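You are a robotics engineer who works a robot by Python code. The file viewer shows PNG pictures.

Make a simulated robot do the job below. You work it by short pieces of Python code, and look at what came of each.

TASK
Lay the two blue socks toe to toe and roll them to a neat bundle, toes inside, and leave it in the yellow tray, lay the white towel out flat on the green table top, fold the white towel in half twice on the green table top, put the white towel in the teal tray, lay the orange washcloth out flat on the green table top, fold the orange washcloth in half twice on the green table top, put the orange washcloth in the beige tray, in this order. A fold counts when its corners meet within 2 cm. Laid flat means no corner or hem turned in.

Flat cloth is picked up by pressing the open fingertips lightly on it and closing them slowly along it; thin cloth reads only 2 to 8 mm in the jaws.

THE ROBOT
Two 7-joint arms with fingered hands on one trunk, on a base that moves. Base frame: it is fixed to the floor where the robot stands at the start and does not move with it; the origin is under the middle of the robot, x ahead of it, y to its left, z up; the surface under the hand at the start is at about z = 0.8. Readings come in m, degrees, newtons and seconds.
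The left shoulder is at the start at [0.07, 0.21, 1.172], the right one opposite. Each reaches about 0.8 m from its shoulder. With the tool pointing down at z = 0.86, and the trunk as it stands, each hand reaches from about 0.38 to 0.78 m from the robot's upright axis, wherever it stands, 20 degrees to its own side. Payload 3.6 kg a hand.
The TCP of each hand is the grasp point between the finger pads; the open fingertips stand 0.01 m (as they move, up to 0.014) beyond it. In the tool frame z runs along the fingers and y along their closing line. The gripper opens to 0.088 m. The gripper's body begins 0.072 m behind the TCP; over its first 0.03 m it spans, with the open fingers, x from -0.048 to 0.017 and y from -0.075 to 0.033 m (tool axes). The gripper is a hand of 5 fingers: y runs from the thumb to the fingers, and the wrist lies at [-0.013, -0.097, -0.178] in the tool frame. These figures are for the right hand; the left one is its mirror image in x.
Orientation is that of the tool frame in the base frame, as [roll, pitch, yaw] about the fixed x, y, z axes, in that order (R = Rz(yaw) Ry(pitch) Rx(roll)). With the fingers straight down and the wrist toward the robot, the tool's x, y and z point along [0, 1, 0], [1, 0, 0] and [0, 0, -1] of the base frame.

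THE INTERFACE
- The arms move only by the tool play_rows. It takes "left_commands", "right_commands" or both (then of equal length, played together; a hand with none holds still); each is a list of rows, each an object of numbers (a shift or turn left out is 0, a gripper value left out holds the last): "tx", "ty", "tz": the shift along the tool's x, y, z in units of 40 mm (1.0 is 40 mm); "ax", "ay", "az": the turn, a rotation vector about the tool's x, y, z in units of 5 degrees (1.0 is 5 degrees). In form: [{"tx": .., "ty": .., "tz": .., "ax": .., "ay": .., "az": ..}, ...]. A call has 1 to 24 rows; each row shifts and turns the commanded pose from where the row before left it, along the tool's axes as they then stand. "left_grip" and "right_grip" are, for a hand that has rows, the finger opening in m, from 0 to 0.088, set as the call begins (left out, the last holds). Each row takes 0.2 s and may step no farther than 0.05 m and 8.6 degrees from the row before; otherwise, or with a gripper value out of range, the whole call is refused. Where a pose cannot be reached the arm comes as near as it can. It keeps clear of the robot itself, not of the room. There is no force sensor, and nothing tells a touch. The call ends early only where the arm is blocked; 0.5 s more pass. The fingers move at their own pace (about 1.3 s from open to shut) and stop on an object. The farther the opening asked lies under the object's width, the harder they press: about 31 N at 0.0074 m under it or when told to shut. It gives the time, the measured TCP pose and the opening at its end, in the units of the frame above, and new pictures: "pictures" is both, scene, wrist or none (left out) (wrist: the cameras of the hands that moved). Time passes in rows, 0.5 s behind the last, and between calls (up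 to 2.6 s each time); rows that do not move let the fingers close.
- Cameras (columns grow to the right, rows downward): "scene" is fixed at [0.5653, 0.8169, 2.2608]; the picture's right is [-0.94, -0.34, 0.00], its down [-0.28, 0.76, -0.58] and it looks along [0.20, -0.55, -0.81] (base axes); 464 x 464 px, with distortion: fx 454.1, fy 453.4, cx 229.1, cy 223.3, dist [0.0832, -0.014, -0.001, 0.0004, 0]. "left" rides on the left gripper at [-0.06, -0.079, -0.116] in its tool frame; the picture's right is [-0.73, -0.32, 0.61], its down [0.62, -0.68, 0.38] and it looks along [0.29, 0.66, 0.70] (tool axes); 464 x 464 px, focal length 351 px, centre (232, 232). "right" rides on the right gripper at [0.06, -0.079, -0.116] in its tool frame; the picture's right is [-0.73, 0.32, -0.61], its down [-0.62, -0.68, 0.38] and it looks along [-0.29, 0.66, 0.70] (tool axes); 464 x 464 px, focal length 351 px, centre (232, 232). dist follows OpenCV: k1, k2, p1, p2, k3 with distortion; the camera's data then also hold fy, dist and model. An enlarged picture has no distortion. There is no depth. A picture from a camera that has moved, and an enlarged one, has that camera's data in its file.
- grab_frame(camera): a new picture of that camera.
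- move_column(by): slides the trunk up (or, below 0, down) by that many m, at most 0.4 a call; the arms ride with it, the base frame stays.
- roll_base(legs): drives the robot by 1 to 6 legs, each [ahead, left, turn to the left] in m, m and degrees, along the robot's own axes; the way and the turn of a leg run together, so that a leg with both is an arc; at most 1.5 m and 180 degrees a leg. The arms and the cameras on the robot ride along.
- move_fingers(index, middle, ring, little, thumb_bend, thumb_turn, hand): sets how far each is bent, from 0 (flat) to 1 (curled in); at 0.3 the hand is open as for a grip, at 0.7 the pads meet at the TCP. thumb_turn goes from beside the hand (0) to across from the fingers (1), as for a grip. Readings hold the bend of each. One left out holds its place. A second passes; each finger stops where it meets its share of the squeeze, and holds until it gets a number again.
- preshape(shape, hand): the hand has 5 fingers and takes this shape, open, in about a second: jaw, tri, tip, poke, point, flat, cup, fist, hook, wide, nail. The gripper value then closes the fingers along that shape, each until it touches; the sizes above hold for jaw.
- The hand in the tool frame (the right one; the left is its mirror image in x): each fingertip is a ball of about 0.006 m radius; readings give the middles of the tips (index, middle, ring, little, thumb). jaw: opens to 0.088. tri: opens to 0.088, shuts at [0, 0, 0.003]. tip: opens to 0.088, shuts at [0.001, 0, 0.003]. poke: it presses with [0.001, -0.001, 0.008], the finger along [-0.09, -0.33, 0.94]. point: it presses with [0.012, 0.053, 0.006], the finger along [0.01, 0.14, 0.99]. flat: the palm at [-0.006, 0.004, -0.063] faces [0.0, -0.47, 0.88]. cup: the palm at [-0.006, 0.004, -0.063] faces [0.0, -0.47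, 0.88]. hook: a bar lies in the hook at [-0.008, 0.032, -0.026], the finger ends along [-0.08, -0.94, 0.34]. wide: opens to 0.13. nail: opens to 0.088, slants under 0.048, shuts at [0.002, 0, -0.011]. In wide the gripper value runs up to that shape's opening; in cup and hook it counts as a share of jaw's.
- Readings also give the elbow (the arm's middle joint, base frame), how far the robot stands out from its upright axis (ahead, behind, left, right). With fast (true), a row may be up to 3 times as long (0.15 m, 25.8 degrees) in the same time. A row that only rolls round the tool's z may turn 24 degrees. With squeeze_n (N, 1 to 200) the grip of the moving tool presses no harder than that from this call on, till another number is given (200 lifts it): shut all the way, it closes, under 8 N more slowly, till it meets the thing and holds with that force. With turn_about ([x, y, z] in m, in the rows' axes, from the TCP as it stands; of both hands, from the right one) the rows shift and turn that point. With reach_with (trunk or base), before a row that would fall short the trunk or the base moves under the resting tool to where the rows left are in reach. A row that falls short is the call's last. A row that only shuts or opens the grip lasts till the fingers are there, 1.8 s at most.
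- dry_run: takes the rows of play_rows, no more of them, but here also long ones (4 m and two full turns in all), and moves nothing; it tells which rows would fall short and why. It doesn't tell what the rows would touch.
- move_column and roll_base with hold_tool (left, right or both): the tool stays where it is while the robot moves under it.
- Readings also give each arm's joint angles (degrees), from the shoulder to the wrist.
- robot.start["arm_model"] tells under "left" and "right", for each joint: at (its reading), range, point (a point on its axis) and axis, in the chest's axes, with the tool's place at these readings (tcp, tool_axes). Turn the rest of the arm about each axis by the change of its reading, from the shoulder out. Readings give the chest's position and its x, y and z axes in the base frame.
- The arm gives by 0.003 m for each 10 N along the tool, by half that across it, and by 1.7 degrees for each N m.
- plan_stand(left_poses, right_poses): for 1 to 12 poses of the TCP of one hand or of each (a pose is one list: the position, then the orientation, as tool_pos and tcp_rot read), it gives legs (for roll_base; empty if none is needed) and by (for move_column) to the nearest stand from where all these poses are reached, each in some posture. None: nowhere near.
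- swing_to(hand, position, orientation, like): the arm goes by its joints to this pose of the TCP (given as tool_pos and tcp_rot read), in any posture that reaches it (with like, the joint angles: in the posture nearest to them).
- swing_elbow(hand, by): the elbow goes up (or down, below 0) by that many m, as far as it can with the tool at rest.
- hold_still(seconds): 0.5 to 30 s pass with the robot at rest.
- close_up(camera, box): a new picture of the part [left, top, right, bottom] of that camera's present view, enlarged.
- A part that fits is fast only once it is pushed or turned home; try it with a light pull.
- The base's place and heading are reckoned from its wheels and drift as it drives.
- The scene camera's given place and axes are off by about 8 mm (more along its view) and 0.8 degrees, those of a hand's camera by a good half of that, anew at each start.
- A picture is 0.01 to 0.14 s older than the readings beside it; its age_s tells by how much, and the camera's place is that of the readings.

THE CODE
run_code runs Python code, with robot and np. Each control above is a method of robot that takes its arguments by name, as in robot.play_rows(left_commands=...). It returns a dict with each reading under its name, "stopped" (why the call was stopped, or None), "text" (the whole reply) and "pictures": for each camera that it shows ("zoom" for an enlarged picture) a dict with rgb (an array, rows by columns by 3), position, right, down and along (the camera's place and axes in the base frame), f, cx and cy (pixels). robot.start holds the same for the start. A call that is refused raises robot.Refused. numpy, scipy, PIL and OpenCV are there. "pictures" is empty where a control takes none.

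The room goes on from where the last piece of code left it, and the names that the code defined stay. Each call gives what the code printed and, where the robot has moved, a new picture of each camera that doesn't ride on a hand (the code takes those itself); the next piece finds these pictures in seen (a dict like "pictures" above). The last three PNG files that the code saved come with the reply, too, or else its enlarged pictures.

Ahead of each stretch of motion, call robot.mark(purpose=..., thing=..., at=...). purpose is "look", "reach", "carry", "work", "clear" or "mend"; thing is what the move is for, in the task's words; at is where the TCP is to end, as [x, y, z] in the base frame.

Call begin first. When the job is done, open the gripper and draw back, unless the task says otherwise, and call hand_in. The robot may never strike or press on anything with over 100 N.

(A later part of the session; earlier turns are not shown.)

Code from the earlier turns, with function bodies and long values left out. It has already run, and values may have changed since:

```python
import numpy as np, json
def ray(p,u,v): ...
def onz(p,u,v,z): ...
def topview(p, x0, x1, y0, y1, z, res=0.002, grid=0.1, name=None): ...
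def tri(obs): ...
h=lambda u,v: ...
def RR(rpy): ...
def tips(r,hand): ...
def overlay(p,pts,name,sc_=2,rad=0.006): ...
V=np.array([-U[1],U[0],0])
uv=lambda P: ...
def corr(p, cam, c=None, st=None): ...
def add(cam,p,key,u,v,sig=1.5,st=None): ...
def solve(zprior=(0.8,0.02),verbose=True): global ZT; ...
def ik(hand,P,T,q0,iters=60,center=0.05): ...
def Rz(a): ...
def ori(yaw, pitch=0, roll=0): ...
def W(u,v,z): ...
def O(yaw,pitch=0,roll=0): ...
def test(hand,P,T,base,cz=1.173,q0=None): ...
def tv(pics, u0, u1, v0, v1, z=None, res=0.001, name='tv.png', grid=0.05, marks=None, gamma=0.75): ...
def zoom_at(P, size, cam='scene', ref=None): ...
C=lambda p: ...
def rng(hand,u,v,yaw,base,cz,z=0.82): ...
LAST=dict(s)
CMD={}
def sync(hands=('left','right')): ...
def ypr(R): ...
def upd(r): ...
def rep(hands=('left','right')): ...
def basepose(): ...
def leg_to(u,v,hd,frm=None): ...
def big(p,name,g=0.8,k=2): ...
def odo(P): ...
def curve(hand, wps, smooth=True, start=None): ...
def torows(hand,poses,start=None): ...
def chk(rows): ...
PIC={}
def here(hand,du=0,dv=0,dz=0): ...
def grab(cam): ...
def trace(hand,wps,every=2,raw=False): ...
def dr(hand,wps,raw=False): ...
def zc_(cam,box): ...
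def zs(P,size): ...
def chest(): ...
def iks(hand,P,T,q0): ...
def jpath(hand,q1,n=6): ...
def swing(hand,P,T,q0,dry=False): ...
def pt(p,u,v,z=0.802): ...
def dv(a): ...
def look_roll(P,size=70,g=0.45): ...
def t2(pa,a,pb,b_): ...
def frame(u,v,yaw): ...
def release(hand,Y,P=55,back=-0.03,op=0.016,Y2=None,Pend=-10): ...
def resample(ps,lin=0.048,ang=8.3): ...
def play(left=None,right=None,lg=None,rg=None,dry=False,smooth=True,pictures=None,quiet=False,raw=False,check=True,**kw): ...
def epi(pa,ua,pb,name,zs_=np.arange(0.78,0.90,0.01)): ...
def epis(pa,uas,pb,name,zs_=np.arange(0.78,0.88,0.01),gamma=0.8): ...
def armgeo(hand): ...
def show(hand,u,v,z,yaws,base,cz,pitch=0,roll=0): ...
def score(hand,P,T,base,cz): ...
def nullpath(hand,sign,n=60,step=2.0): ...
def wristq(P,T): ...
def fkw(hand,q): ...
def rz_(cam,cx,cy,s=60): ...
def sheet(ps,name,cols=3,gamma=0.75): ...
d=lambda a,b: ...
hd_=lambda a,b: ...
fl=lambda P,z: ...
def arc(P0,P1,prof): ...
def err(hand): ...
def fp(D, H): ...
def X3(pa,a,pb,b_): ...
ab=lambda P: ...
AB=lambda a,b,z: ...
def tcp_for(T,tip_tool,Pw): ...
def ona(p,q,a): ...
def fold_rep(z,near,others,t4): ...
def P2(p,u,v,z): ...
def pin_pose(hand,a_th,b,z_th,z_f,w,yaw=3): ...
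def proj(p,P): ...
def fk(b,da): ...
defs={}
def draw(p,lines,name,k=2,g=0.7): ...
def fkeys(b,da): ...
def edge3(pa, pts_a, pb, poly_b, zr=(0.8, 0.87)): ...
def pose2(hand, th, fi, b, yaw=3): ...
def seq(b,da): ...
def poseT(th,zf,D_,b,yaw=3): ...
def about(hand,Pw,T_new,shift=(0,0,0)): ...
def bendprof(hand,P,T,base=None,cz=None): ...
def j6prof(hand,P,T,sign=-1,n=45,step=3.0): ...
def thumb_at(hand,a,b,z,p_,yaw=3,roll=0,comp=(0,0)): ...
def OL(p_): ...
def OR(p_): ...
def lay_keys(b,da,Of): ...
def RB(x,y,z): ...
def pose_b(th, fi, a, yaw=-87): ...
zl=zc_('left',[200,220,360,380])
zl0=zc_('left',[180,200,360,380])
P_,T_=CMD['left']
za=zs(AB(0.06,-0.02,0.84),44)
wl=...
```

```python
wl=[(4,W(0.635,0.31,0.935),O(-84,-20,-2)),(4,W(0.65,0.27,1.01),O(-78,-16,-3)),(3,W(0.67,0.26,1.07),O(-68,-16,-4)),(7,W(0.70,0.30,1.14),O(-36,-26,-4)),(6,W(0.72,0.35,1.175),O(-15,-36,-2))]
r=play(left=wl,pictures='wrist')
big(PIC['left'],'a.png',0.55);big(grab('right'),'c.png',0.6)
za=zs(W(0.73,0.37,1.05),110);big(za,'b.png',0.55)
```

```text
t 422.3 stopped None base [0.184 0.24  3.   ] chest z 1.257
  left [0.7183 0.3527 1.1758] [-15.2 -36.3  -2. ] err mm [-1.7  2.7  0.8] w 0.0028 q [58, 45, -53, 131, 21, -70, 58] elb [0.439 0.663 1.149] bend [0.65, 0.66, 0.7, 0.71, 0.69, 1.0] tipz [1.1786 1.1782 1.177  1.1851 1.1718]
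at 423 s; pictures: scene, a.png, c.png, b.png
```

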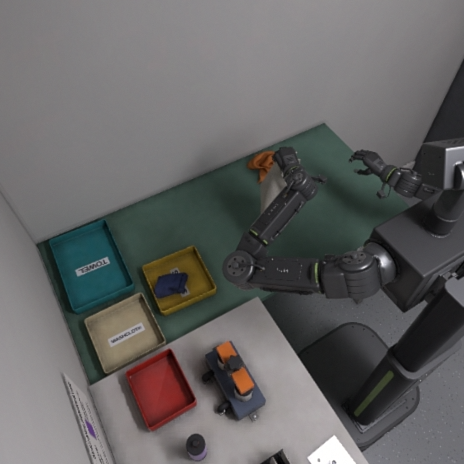

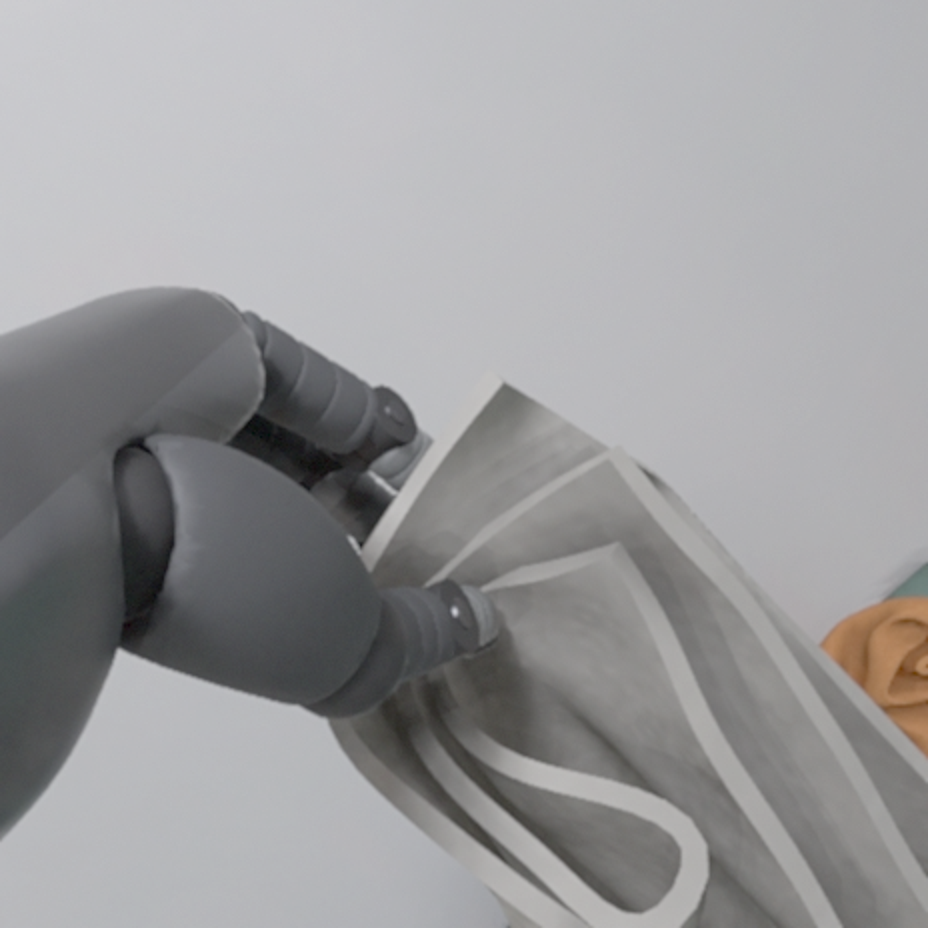

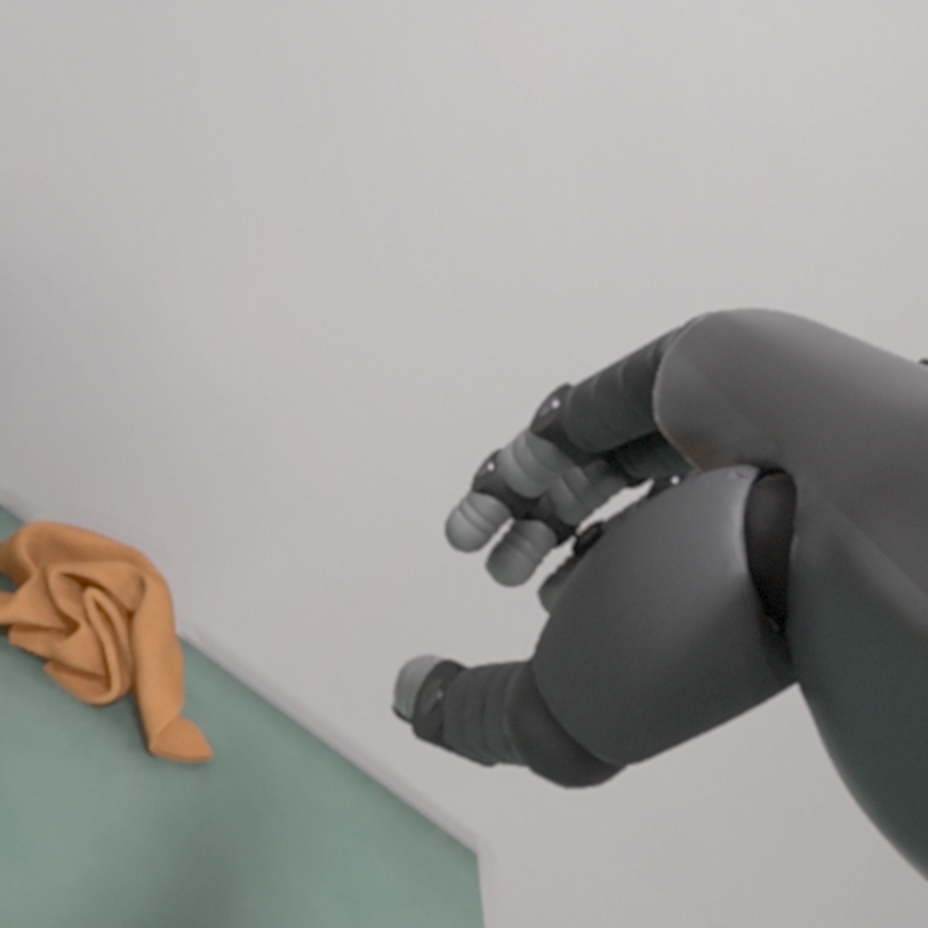

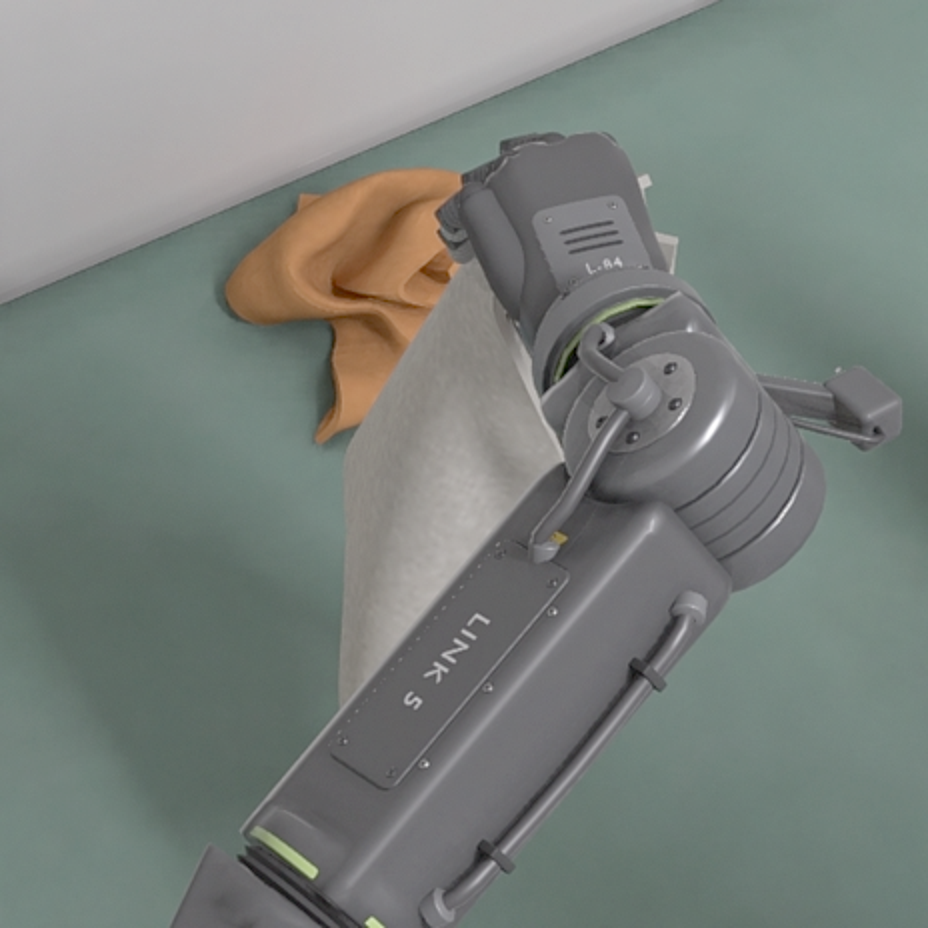

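```python
pr=PIC['right'];P0,T0=CMD['right']
loc={k:T0.T@(np.array(pr[k])-(P0 if k=='position' else 0)) for k in('position','right','down','along')}
def camat(P,T): 
    q={k:w for k,w in pr.items() if k!='rgb'};q.update({k:T@loc[k]+(P if k=='position' else 0) for k in loc});return q
tgt=np.array([W(u_,v_,z_) for u_ in(0.63,0.76) for v_ in(0.30,0.44) for z_ in(0.92,1.17)])
res=[]
for y_ in range(20,100,10):
  for p_ in range(-70,-10,10):
    for r_ in(-20,0,20):
      for dP in[(0,0,0),(-0.04,-0.04,0),(0,-0.06,0.03),(-0.03,-0.08,0.0)]:
        P=P0+W(*dP);T=O(y_,p_,r_);q=proj(camat(P,T),tgt)
        ok=((q>5)&(q<459)).all(1)&((q[:,0]<205)|(q[:,1]<150)|(q[:,1]>400))
        s=score('right',P,T,tuple(basepose()),1.258)
        if s[0]<68: res.append((-ok.sum(),y_+abs(p_+45)+abs(r_)+300*np.linalg.norm(dP),y_,p_,r_,dP,int(s[0])))
for x in sorted(res)[:8]:print(x)
```

```text
(np.int64(-8), np.float64(75.0), 70, -40, 0, (0, 0, 0), 37)
(np.int64(-8), np.float64(85.0), 80, -40, 0, (0, 0, 0), 50)
(np.int64(-8), np.float64(91.97056274847714), 70, -40, 0, (-0.04, -0.04, 0), 42)
(np.int64(-8), np.float64(95.0), 70, -40, 20, (0, 0, 0), 45)
(np.int64(-8), np.float64(95.0), 80, -30, 0, (0, 0, 0), 45)
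(np.int64(-8), np.float64(100.63201123595259), 70, -40, 0, (-0.03, -0.08, 0.0), 50)
(np.int64(-8), np.float64(101.97056274847714), 60, -40, 20, (-0.04, -0.04, 0), 37)
(np.int64(-8), np.float64(105.0), 80, -50, 20, (0, 0, 0), 59)
at 423 s; pictures: none, as the robot has not moved
```

```python
tg=np.array([W(0.70,0.37,z_) for z_ in(1.17,1.08,1.0,0.92)])
for y_,p_,r_,dP in[(70,-40,0,(0,0,0)),(55,-50,0,(0,0,0)),(55,-55,15,(0,0,0)),(60,-45,20,(0,-0.04,-0.02)),(55,-55,20,(0,-0.04,-0.04)),(50,-60,20,(0,-0.04,-0.04)),(60,-60,0,(0,-0.04,-0.06))]:
    P=P0+W(*dP);T=O(y_,p_,r_);print(y_,p_,r_,dP,proj(camat(P,T),tg).round(0).tolist(),int(score('right',P,T,tuple(basepose()),1.258)[0]),uv(camat(P,T)['position']))
```

```text
70 -40 0 (0, 0, 0) [[222.0, 69.0], [168.0, 132.0], [123.0, 186.0], [80.0, 238.0]] 37 [ 0.567 -0.023  1.088]
55 -50 0 (0, 0, 0) [[141.0, 51.0], [83.0, 117.0], [31.0, 178.0], [-24.0, 241.0]] 24 [0.542 0.004 1.065]
55 -55 15 (0, 0, 0) [[79.0, 80.0], [41.0, 161.0], [6.0, 235.0], [-31.0, 312.0]] 28 [5.440e-01 1.000e-03 1.069e+00]
60 -45 20 (0, -0.04, -0.02) [[108.0, 44.0], [82.0, 124.0], [61.0, 191.0], [40.0, 254.0]] 41 [ 0.561 -0.052  1.076]
55 -55 20 (0, -0.04, -0.04) [[59.0, 51.0], [30.0, 131.0], [4.0, 202.0], [-22.0, 275.0]] 39 [ 0.545 -0.04   1.034]
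50 -60 20 (0, -0.04, -0.04) [[16.0, 53.0], [-18.0, 135.0], [-49.0, 212.0], [-82.0, 293.0]] 35 [ 0.536 -0.026  1.023]
60 -60 0 (0, -0.04, -0.06) [[145.0, 71.0], [96.0, 124.0], [49.0, 175.0], [-3.0, 232.0]] 50 [ 0.549 -0.048  0.981]
at 423 s; pictures: none, as the robot has not moved
```

```python
robot.mark(purpose="look",thing="white towel",at=[float(x) for x in P0])
r=play(right=[(8,P0,O(66,-45,4))],pictures='wrist')
big(PIC['right'],'a.png',0.6)
```

```text
t 426.2 stopped None base [0.184 0.24  3.   ] chest z 1.258
  right [0.6694 0.0816 1.0492] [ 66.  -45.    3.9] err mm [-0.6  1.6 -0.8] w 0.0285 q [45, 74, -66, 109, -7, 29, 78] elb [ 0.368 -0.252  1.192] bend [0.58, 0.58, 0.58, 0.58, 0.57, 1.0] tipz [1.061  1.0603 1.061  1.0684 1.0339]
at 426 s; pictures: scene, a.png
```

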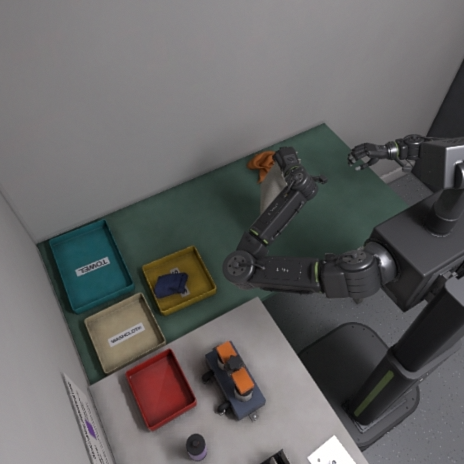

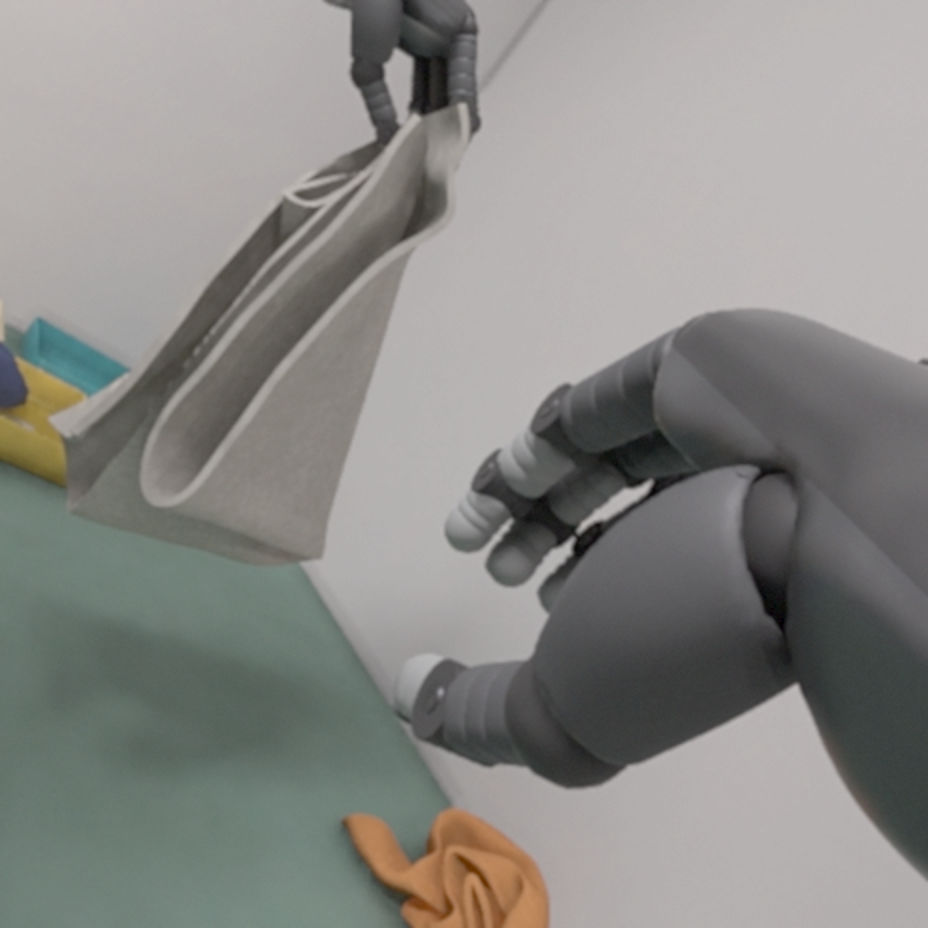

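```python
pA=PIC['right']
zr=zc_('right',[0,40,260,300]);big(zr,'a.png',0.6)
zr2=zc_('right',[10,180,110,280]);big(zr2,'b.png',0.6)
o_=np.array(pA['position']);dirv=onz(pA,*h(50,420),0.9)-o_
for v_ in(0.28,0.32,0.36,0.40,0.44):
    t_=(v_-o_@V)/(dirv@V);print(uv(o_+t_*dirv))
ps=grab('scene');za=zs(W(0.68,0.37,1.0),90);big(za,'c.png',0.55)
```

```text
[0.631 0.28  0.986]
[0.64  0.32  0.973]
[0.649 0.36  0.96 ]
[0.659 0.4   0.947]
[0.668 0.44  0.934]
at 429 s; pictures: a.png, b.png, c.png
```

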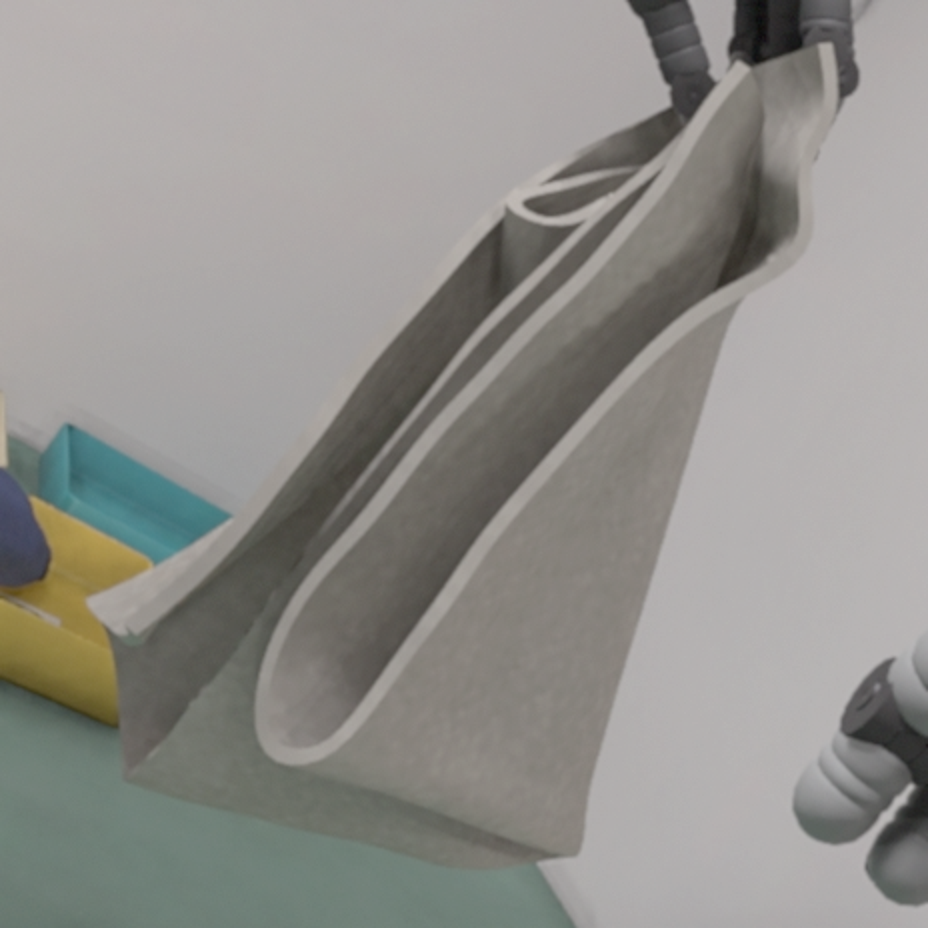

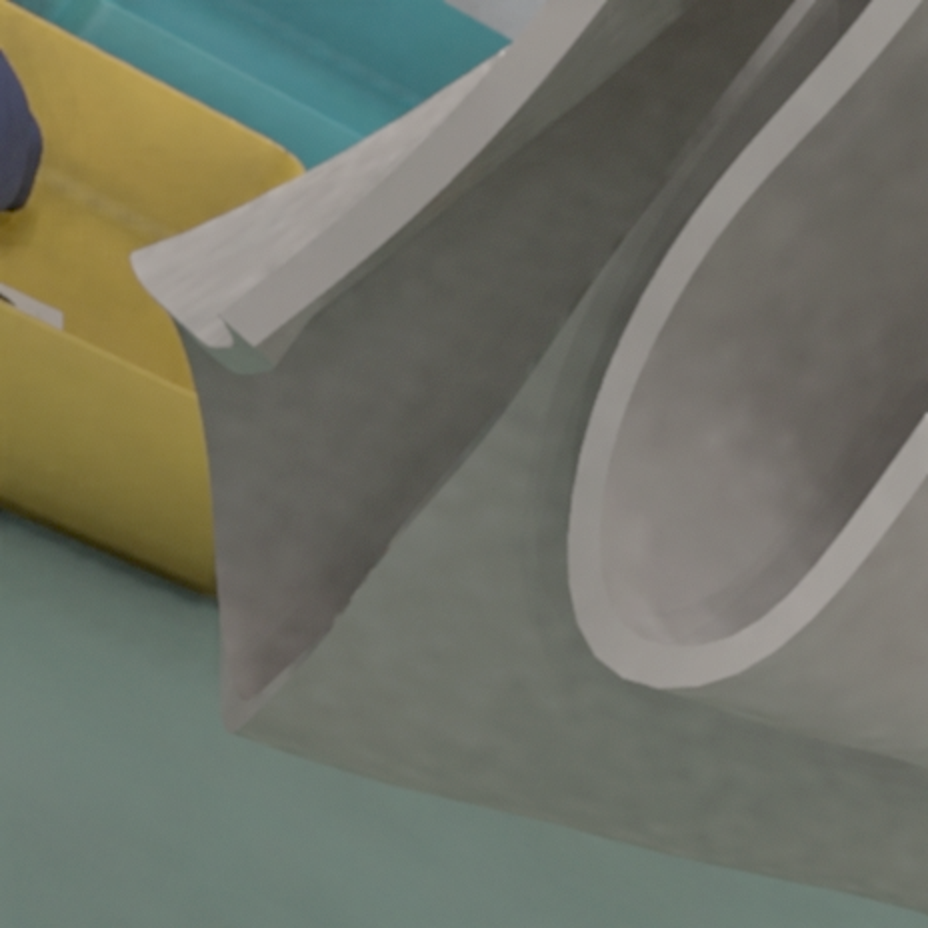

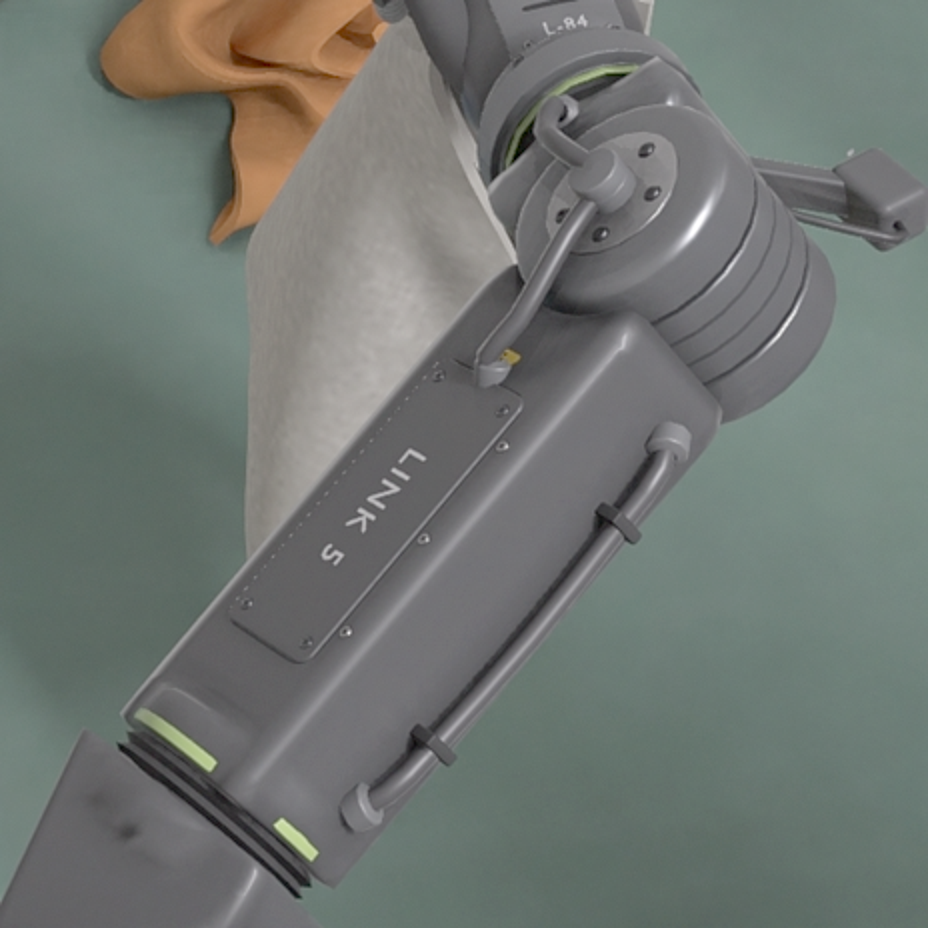

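```python
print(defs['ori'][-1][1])
for y_,p_,r_ in[(-10,10,70),(-10,10,55),(0,0,70),(-15,15,80)]:
    T=O(y_,p_,r_);P=W(0.64,0.315,0.98)-T[:,2]*0.10
    print(y_,p_,r_,'z',uv(T[:,2]),'y',uv(T[:,1]),proj(camat(P,T),np.array([W(0.64,0.32,0.973),W(0.63,0.28,0.986),W(0.66,0.36,1.08)])).round(0).tolist())
    wr=[(10,P,T),(4,P+T[:,2]*0.11,T)];print(dr('right',wr))
T=O(-10,10,70);P=W(0.64,0.315,0.98)-T[:,2]*0.10;trace('right',[(10,P,T),(4,P+T[:,2]*0.11,T)])
```

```text
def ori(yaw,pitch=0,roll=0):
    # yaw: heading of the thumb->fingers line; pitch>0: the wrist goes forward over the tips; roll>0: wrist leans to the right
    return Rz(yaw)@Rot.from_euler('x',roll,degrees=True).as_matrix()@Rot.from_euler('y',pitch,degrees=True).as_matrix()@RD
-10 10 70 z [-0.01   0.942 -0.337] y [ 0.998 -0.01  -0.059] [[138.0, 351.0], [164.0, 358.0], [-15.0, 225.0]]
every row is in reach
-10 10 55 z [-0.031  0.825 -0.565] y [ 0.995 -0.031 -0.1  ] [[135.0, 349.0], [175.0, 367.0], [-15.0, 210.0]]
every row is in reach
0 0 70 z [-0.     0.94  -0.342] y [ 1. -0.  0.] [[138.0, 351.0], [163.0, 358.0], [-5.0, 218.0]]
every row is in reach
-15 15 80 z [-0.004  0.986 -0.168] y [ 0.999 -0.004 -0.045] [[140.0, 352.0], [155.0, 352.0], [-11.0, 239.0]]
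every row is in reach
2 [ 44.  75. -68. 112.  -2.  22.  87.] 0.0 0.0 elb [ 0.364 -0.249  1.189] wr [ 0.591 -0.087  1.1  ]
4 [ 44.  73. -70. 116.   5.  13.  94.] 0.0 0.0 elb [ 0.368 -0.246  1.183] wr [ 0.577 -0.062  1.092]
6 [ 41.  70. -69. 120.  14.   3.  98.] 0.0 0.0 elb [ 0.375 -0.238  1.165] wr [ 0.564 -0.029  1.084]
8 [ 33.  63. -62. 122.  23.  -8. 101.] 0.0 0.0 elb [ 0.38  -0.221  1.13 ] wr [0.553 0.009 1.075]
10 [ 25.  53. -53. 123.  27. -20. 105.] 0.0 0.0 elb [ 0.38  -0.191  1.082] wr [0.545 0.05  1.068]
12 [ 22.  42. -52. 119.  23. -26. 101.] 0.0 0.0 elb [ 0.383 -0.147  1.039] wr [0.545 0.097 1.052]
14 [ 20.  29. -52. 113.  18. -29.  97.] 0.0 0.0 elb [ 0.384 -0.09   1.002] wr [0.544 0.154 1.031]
at 429 s; pictures: scene
```

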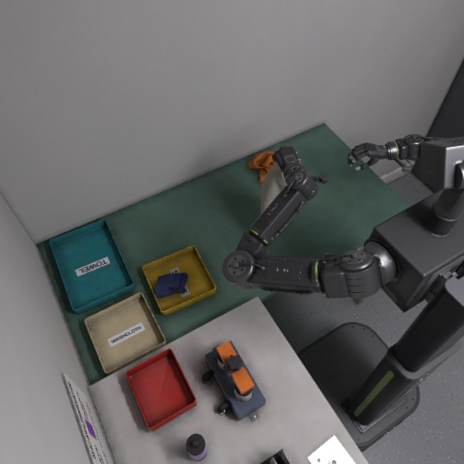

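```python
T=O(-10,0,65);P=W(0.64,0.315,0.98)-T[:,2]*0.115
robot.mark(purpose="mend",thing="white towel",at=[float(x) for x in W(0.64,0.33,0.98)])
r=play(right=[(10,P,T)],rg=0.055,pictures='wrist')
pB=PIC['right'];big(pB,'a.png',0.6)
epis(pA,[(65,436),(48,415),(72,510),(160,503)],pB,'e.png',zs_=np.arange(0.86,1.02,0.01),gamma=0.6)
```

```text
t 431.5 stopped None base [0.184 0.24  3.   ] chest z 1.2586
  right [0.6221 0.2154 1.0281] [-9.6 -0.5 64.9] err mm [ 0.2  3.  -0.5] w 0.053 q [10, 46, -39, 134, 12, -39, 106] elb [ 0.336 -0.172  1.036] bend [0.45, 0.45, 0.45, 0.45, 0.47, 1.0] tipz [1.0308 1.0191 1.0066 1.0016 1.0279]
at 432 s; pictures: scene, a.png, e.png
```

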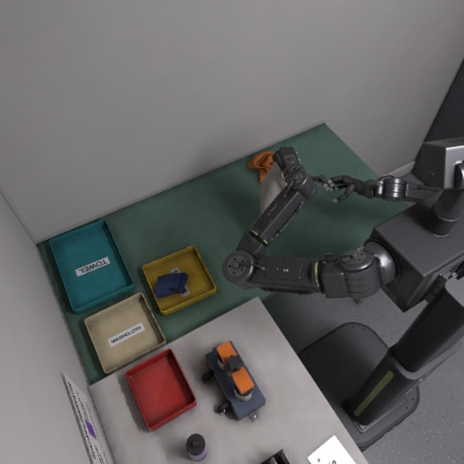

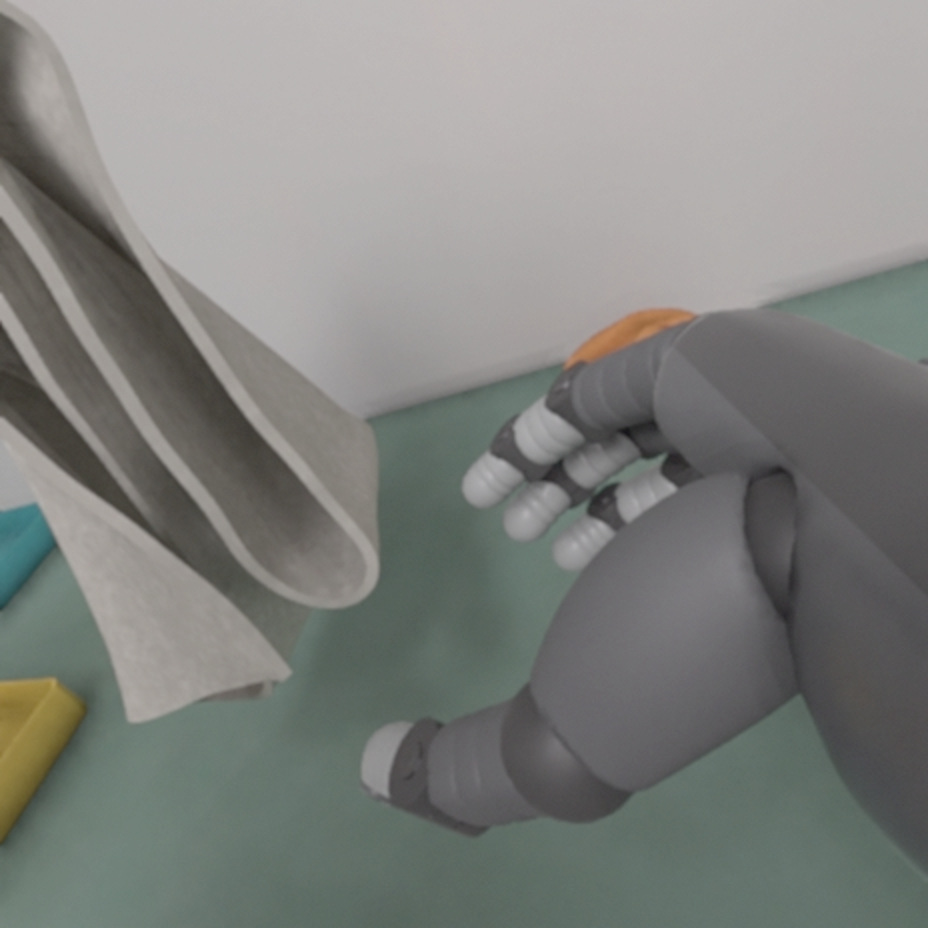

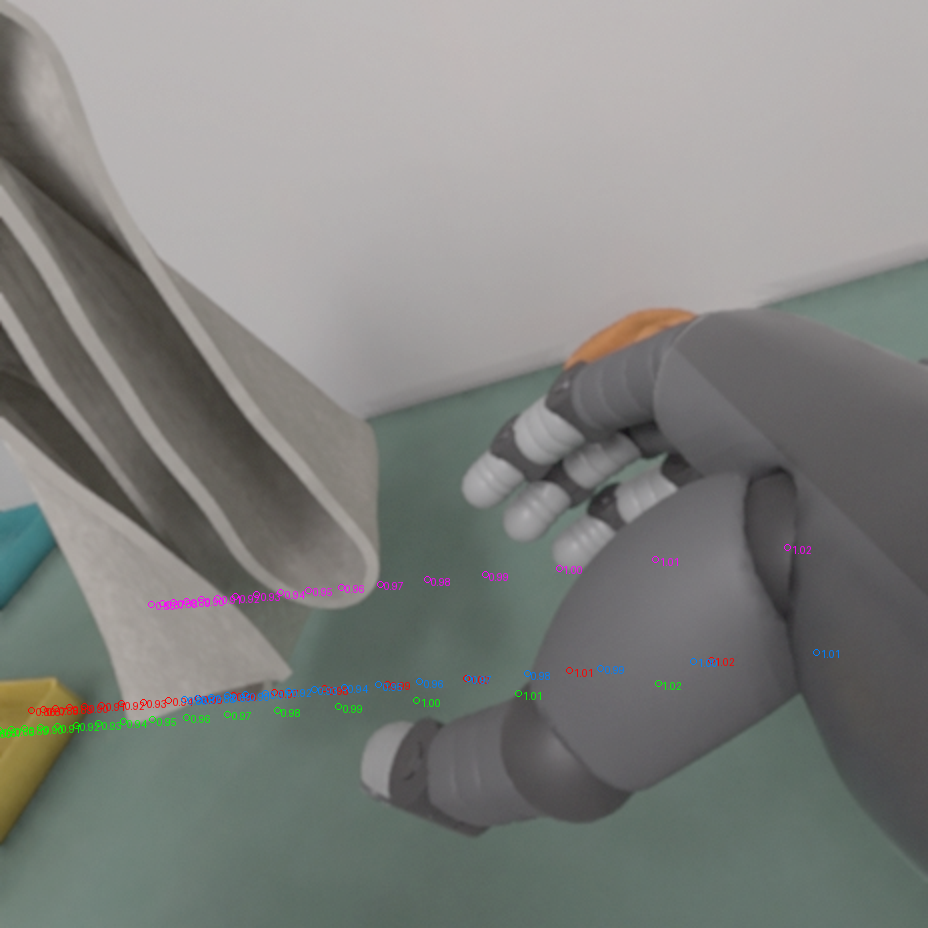

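```python
for nm,qa,qb in[('T4',(68,436),(288,676)),('edge bend',(48,415),(128,722)),('low',(72,510),(262,696)),('upper crease',(168,504),(350,600)),('far low',(322,557),(372,430))]:
    print(nm,t2(pA,qa,pB,qb))
hemB=[(288,676),(230,610),(165,548),(90,492),(20,430)]
print([(uv(X),round(e,1)) for X,e in edge3(pA,[(90,418),(120,385),(160,330),(220,262)],pB,hemB,zr=(0.96,1.075))])
zr=zc_('right',[40,280,180,420]);big(zr,'b.png',0.6)
```

```text
T4 (array([0.648, 0.308, 0.975]), 0.0018)
edge bend (array([0.661, 0.422, 0.942]), 0.0002)
low (array([0.692, 0.388, 0.908]), 0.0007)
upper crease (array([0.699, 0.31 , 0.961]), 0.0044)
far low (array([0.812, 0.334, 0.962]), 0.0022)
[(array([0.65 , 0.308, 0.985]), np.float64(0.0)), (array([0.652, 0.31 , 1.004]), np.float64(0.1)), (array([0.653, 0.313, 1.034]), np.float64(0.5)), (array([0.665, 0.34 , 1.074]), np.float64(2.5))]
at 432 s; pictures: b.png
```

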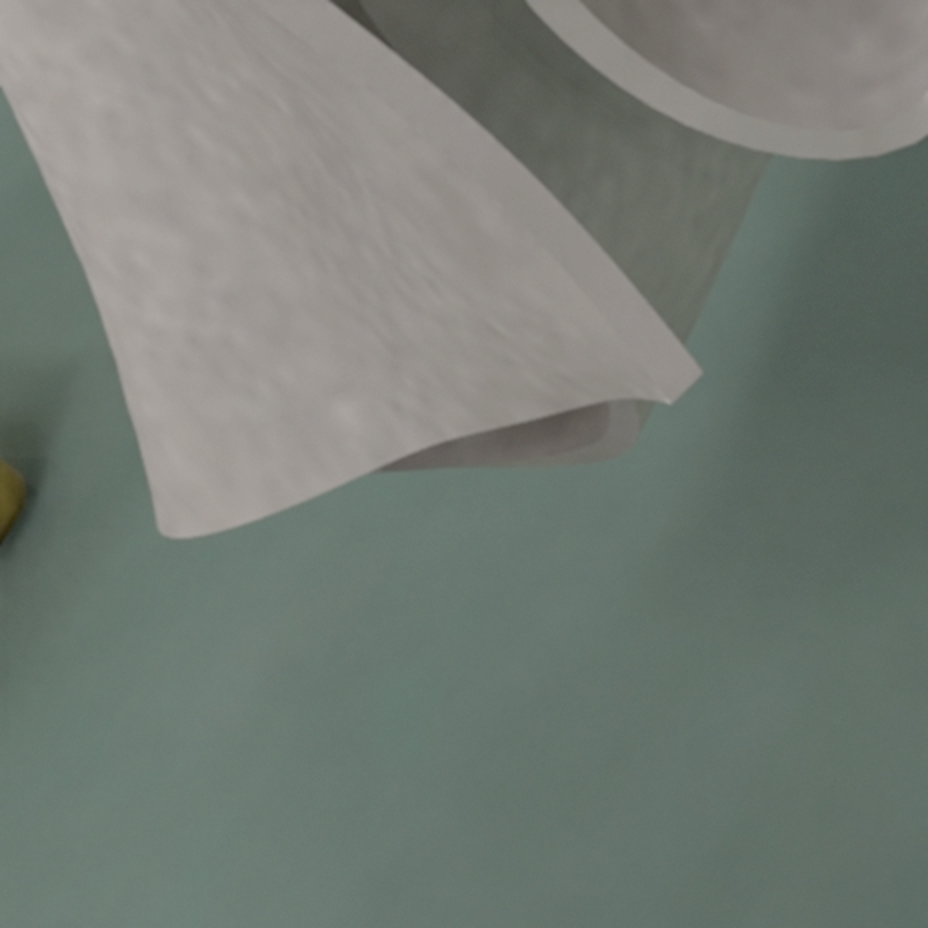

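```python
T=O(-7,0,65);G=W(0.6515,0.329,0.992);e_=err('right')
r=play(right=[(3,G-T[:,2]*0.05-e_,T),(4,G-e_,T)],rg=0.036,pictures='wrist')
big(PIC['right'],'a.png',0.6)
print([uv(t) for t in tips(LAST,'right')])
```

```text
t 434.2 stopped None base [0.184 0.24  3.   ] chest z 1.2593
  right [0.6519 0.3268 0.9934] [-7.1 -0.  65. ] err mm [0.6 0.8 0.9] w 0.0358 q [19, 25, -50, 117, 6, -42, 100] elb [ 0.383 -0.069  0.992] bend [0.54, 0.54, 0.54, 0.54, 0.54, 1.0] tipz [0.9965 0.9834 0.9719 0.9648 0.9927]
[array([0.677, 0.329, 0.996]), array([0.675, 0.323, 0.983]), array([0.674, 0.315, 0.972]), array([0.675, 0.299, 0.965]), array([0.627, 0.332, 0.993])]
at 434 s; pictures: scene, a.png
```

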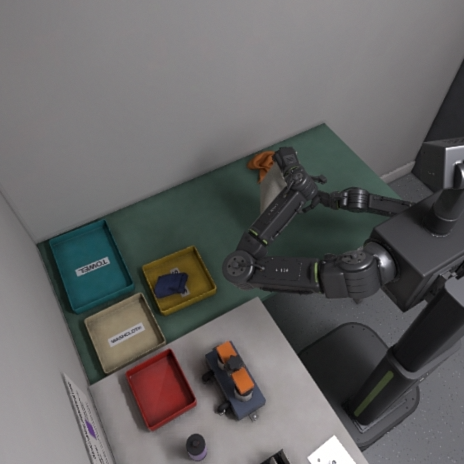

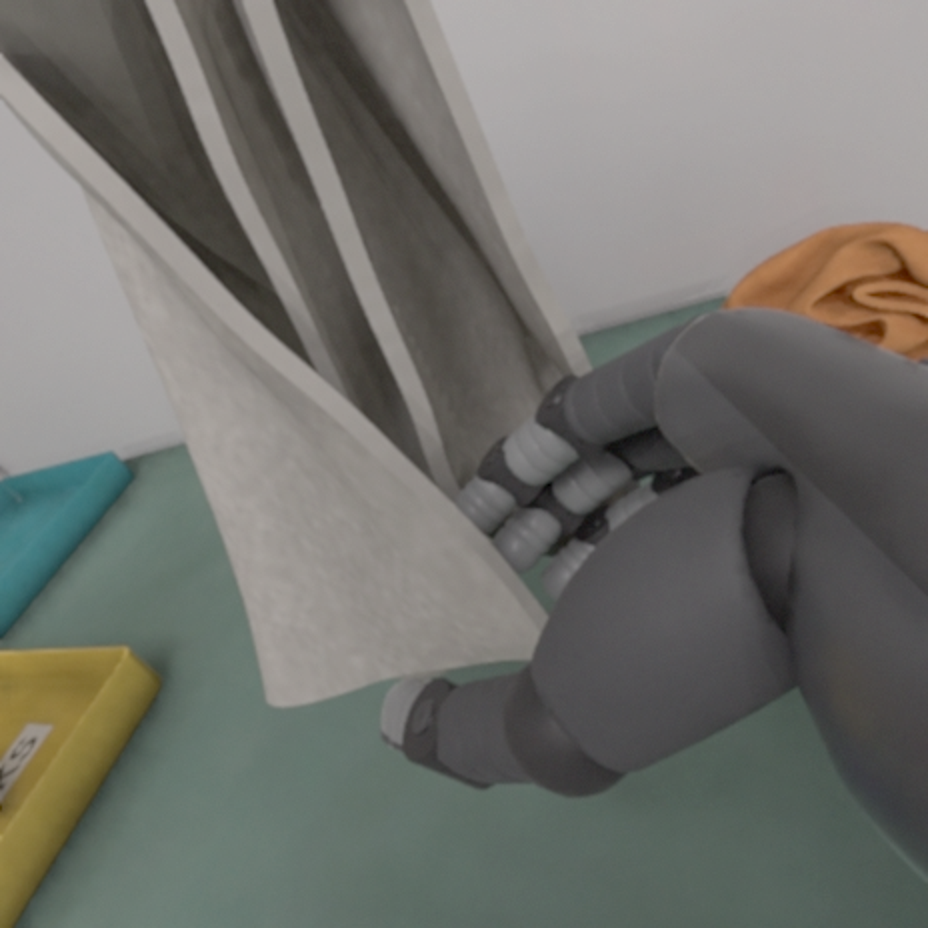

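```python
P_,T_=CMD['right']
r=play(right=[(4,P_,T_),(5,W(0.625,0.305,1.04),O(-4,-6,58)),(5,W(0.625,0.295,1.095),O(0,-15,50))],rg=0,squeeze_n=14,pictures='wrist')
big(PIC['right'],'a.png',0.6);big(grab('left'),'b.png',0.6)
za=zs(W(0.70,0.37,1.05),100);big(za,'c.png',0.55)
```

```text
t 438.9 stopped None base [0.184 0.24  3.   ] chest z 1.2593
  right [0.6262 0.2967 1.0939] [  0.1 -15.2  50. ] err mm [ 1.2  1.7 -1.1] w 0.0001 q [29, 23, -50, 138, 2, -78, 94] elb [ 0.427 -0.056  1.013] bend [0.64, 0.71, 0.72, 0.72, 0.18, 1.0] tipz [1.0933 1.0826 1.0752 1.0732 1.0906]
at 440 s; pictures: scene, a.png, b.png, c.png
```

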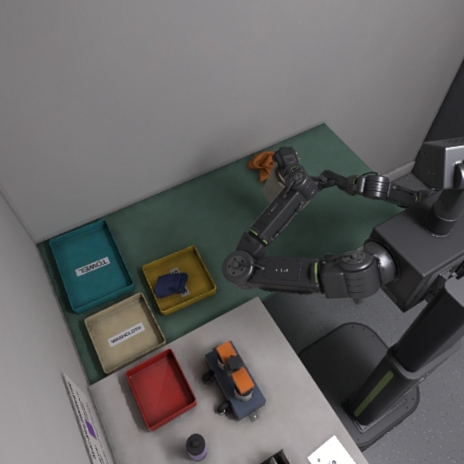

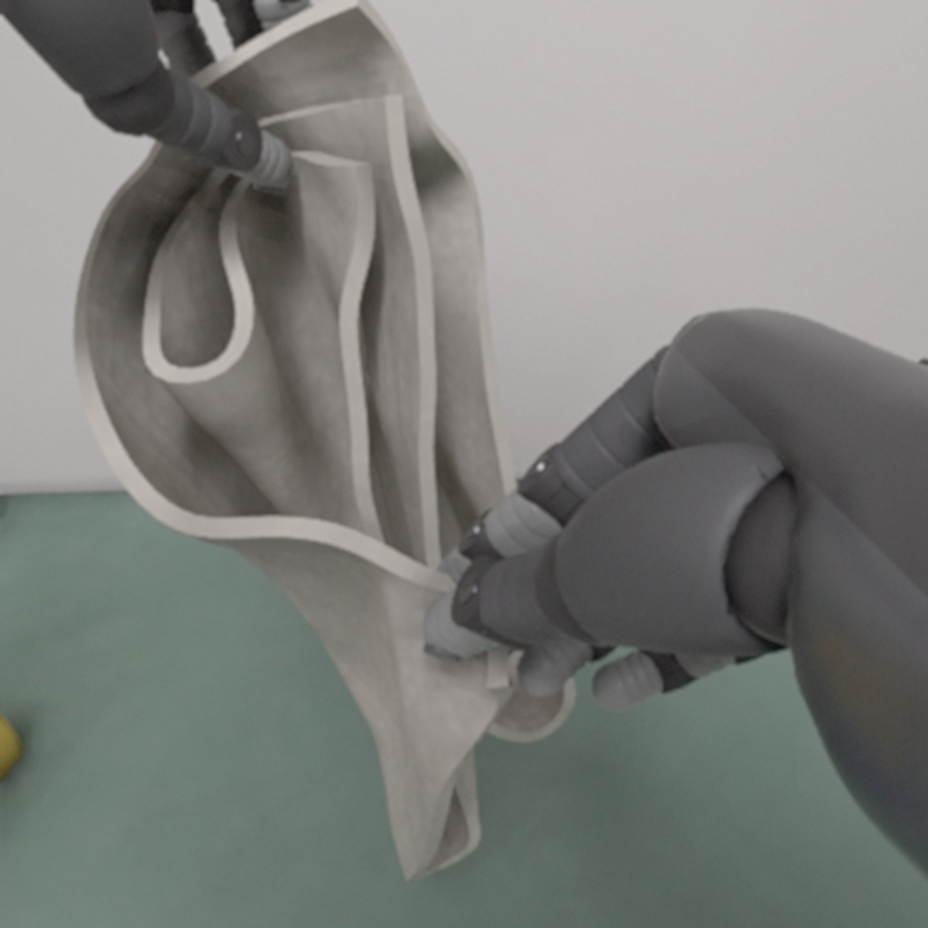

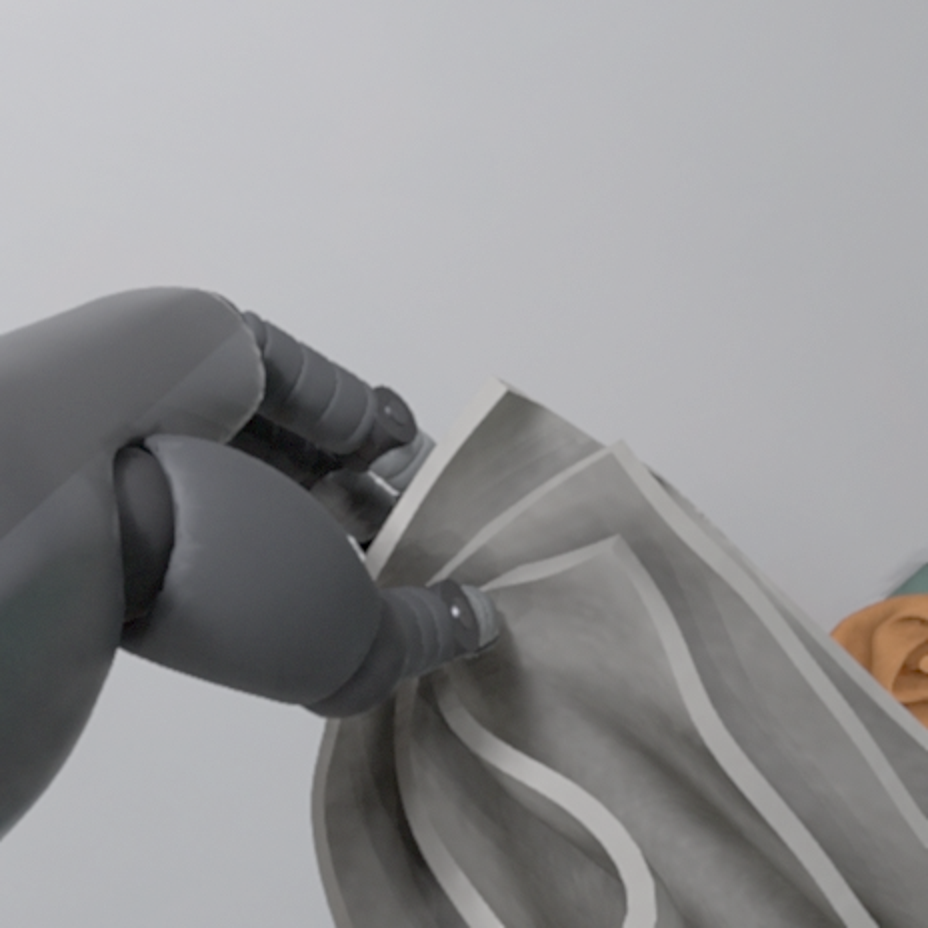

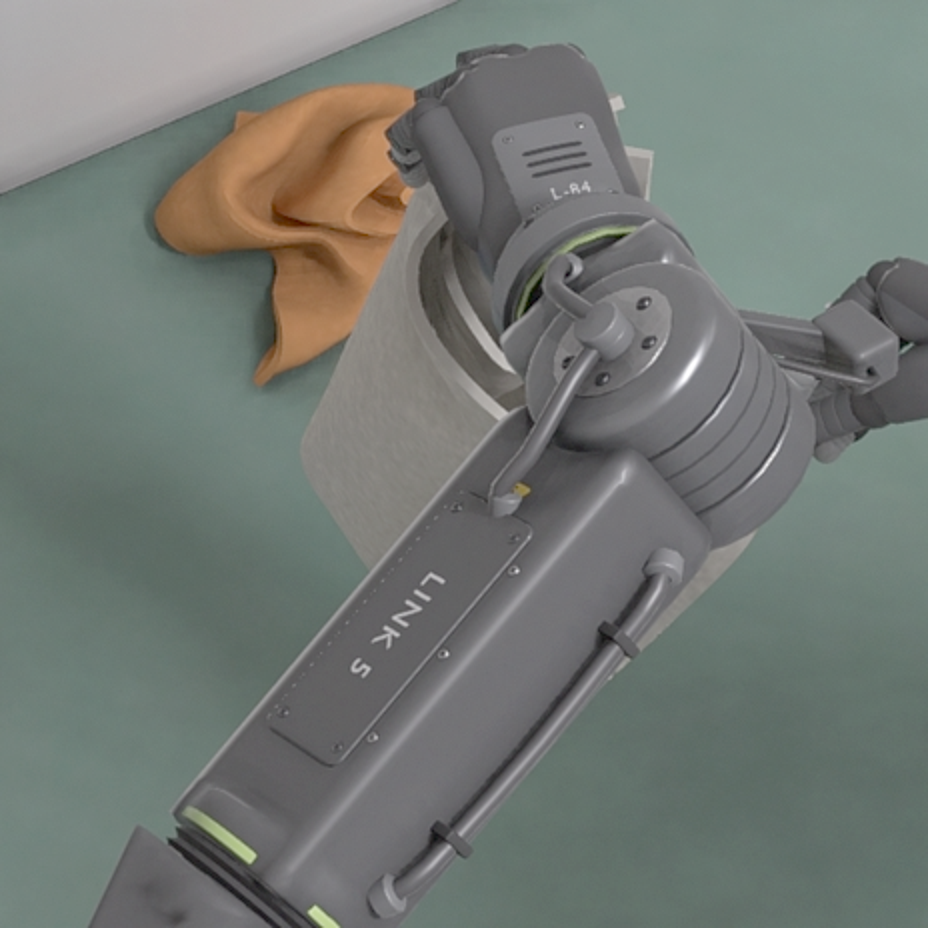

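```python
zr=zc_('right',[190,240,320,370]);big(zr,'a.png',0.6)
print(np.array(LAST['right_fingertips']))
def sc_(hand,P,T,base,cz): 
    s=score(hand,P,T,base,cz);return (int(s[0]),round(float(s[1]),3))
b_=tuple(basepose())
for base,cz in[(b_,1.258),((0.26,0.20,12),1.258),((0.26,0.20,12),1.2)]:
  for un,vh in[(0.53,0.29),(0.56,0.32)]:
    uf=un+0.275;un2=un+0.02
    print(base,cz,un,vh)
    print('  R',[sc_('right',W(uf,vh+dv_,z_),O(88,p_,r_),base,cz) for dv_,z_,p_,r_ in[(0.02,1.29,-45,-20),(-0.2,1.13,-30,-15),(-0.33,1.0,-20,-10),(-0.15,0.93,5,-15),(-0.02,0.835,35,-15),(-0.02,0.835,35,-30)]])
    print('  L',[sc_('left',W(un2,vh+dv_,z_),O(y_,p_,r_),base,cz) for dv_,z_,y_,p_,r_ in[(0.02,1.29,-80,-45,0),(-0.2,1.13,-80,-30,0),(-0.33,1.0,-80,-25,0),(-0.15,0.93,-85,-30,0),(-0.02,0.835,-87,-45,0)]])
for y_,p_,r_ in[(-90,0,55),(-70,0,50),(-60,-10,45)]:
    print(y_,p_,r_,test('left',W(0.70,0.22,0.95),O(y_,p_,r_),b_,1.258,q0=[40,45,-60,100,110,-50,-80]),sc_('left',W(0.70,0.22,0.95),O(y_,p_,r_),b_,1.258))
```

```text
[[ 0.0012  0.007   0.0044]
 [-0.0113  0.      0.0042]
 [-0.0242 -0.0008  0.    ]
 [-0.0352 -0.0002 -0.0101]
 [-0.0005 -0.0039  0.0036]]
(np.float64(0.18442907907915673), np.float64(0.24038909041388326), np.float64(3.0)) 1.258 0.53 0.29
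  R [(52, 0.541), (65, 0.534), (83, 0.586), (33, 0.525), (999, 0.609), (37, 0.576)]
  L [(30, 0.305), (7, 0.35), (9, 0.465), (5, 0.405), (45, 0.48)]
(np.float64(0.18442907907915673), np.float64(0.24038909041388326), np.float64(3.0)) 1.258 0.56 0.32
  R [(59, 0.575), (68, 0.558), (999, 0.603), (38, 0.556), (999, 0.647), (999, 0.614)]
  L [(38, 0.339), (3, 0.361), (5, 0.464), (11, 0.419), (52, 0.502)]
(0.26, 0.2, 12) 1.258 0.53 0.29
  R [(29, 0.443), (46, 0.425), (58, 0.481), (14, 0.426), (43, 0.537), (44, 0.511)]
  L [(35, 0.275), (13, 0.297), (18, 0.414), (2, 0.363), (45, 0.457)]
(0.26, 0.2, 12) 1.258 0.56 0.32
  R [(32, 0.479), (46, 0.449), (57, 0.497), (17, 0.458), (47, 0.576), (42, 0.548)]
  L [(43, 0.311), (6, 0.309), (13, 0.413), (8, 0.378), (52, 0.479)]
(0.26, 0.2, 12) 1.2 0.53 0.29
  R [(33, 0.458), (49, 0.426), (60, 0.47), (19, 0.409), (47, 0.516), (48, 0.486)]
  L [(39, 0.299), (7, 0.299), (17, 0.399), (2, 0.33), (40, 0.412)]
(0.26, 0.2, 12) 1.2 0.56 0.32
  R [(36, 0.493), (48, 0.45), (59, 0.485), (22, 0.443), (50, 0.555), (46, 0.525)]
  L [(46, 0.333), (0, 0.311), (12, 0.398), (6, 0.347), (47, 0.436)]
-90 0 55 (array([ 36.,  25., -64., 108.,  15., -43., -36.]), np.float64(0.0), np.float64(0.0), array([0.415, 0.568, 1.03 ])) (32, 0.4)
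-70 0 50 (array([ 36.,  17., -65., 107.,  -2., -62., -14.]), np.float64(0.0), np.float64(0.0), array([0.424, 0.528, 1.021])) (51, 0.403)
-60 -10 45 (array([ 32.,  17., -61., 107.,  -2., -58., -10.]), np.float64(0.0), np.float64(0.0), array([0.408, 0.528, 1.01 ])) (51, 0.401)
at 440 s; pictures: a.png
```

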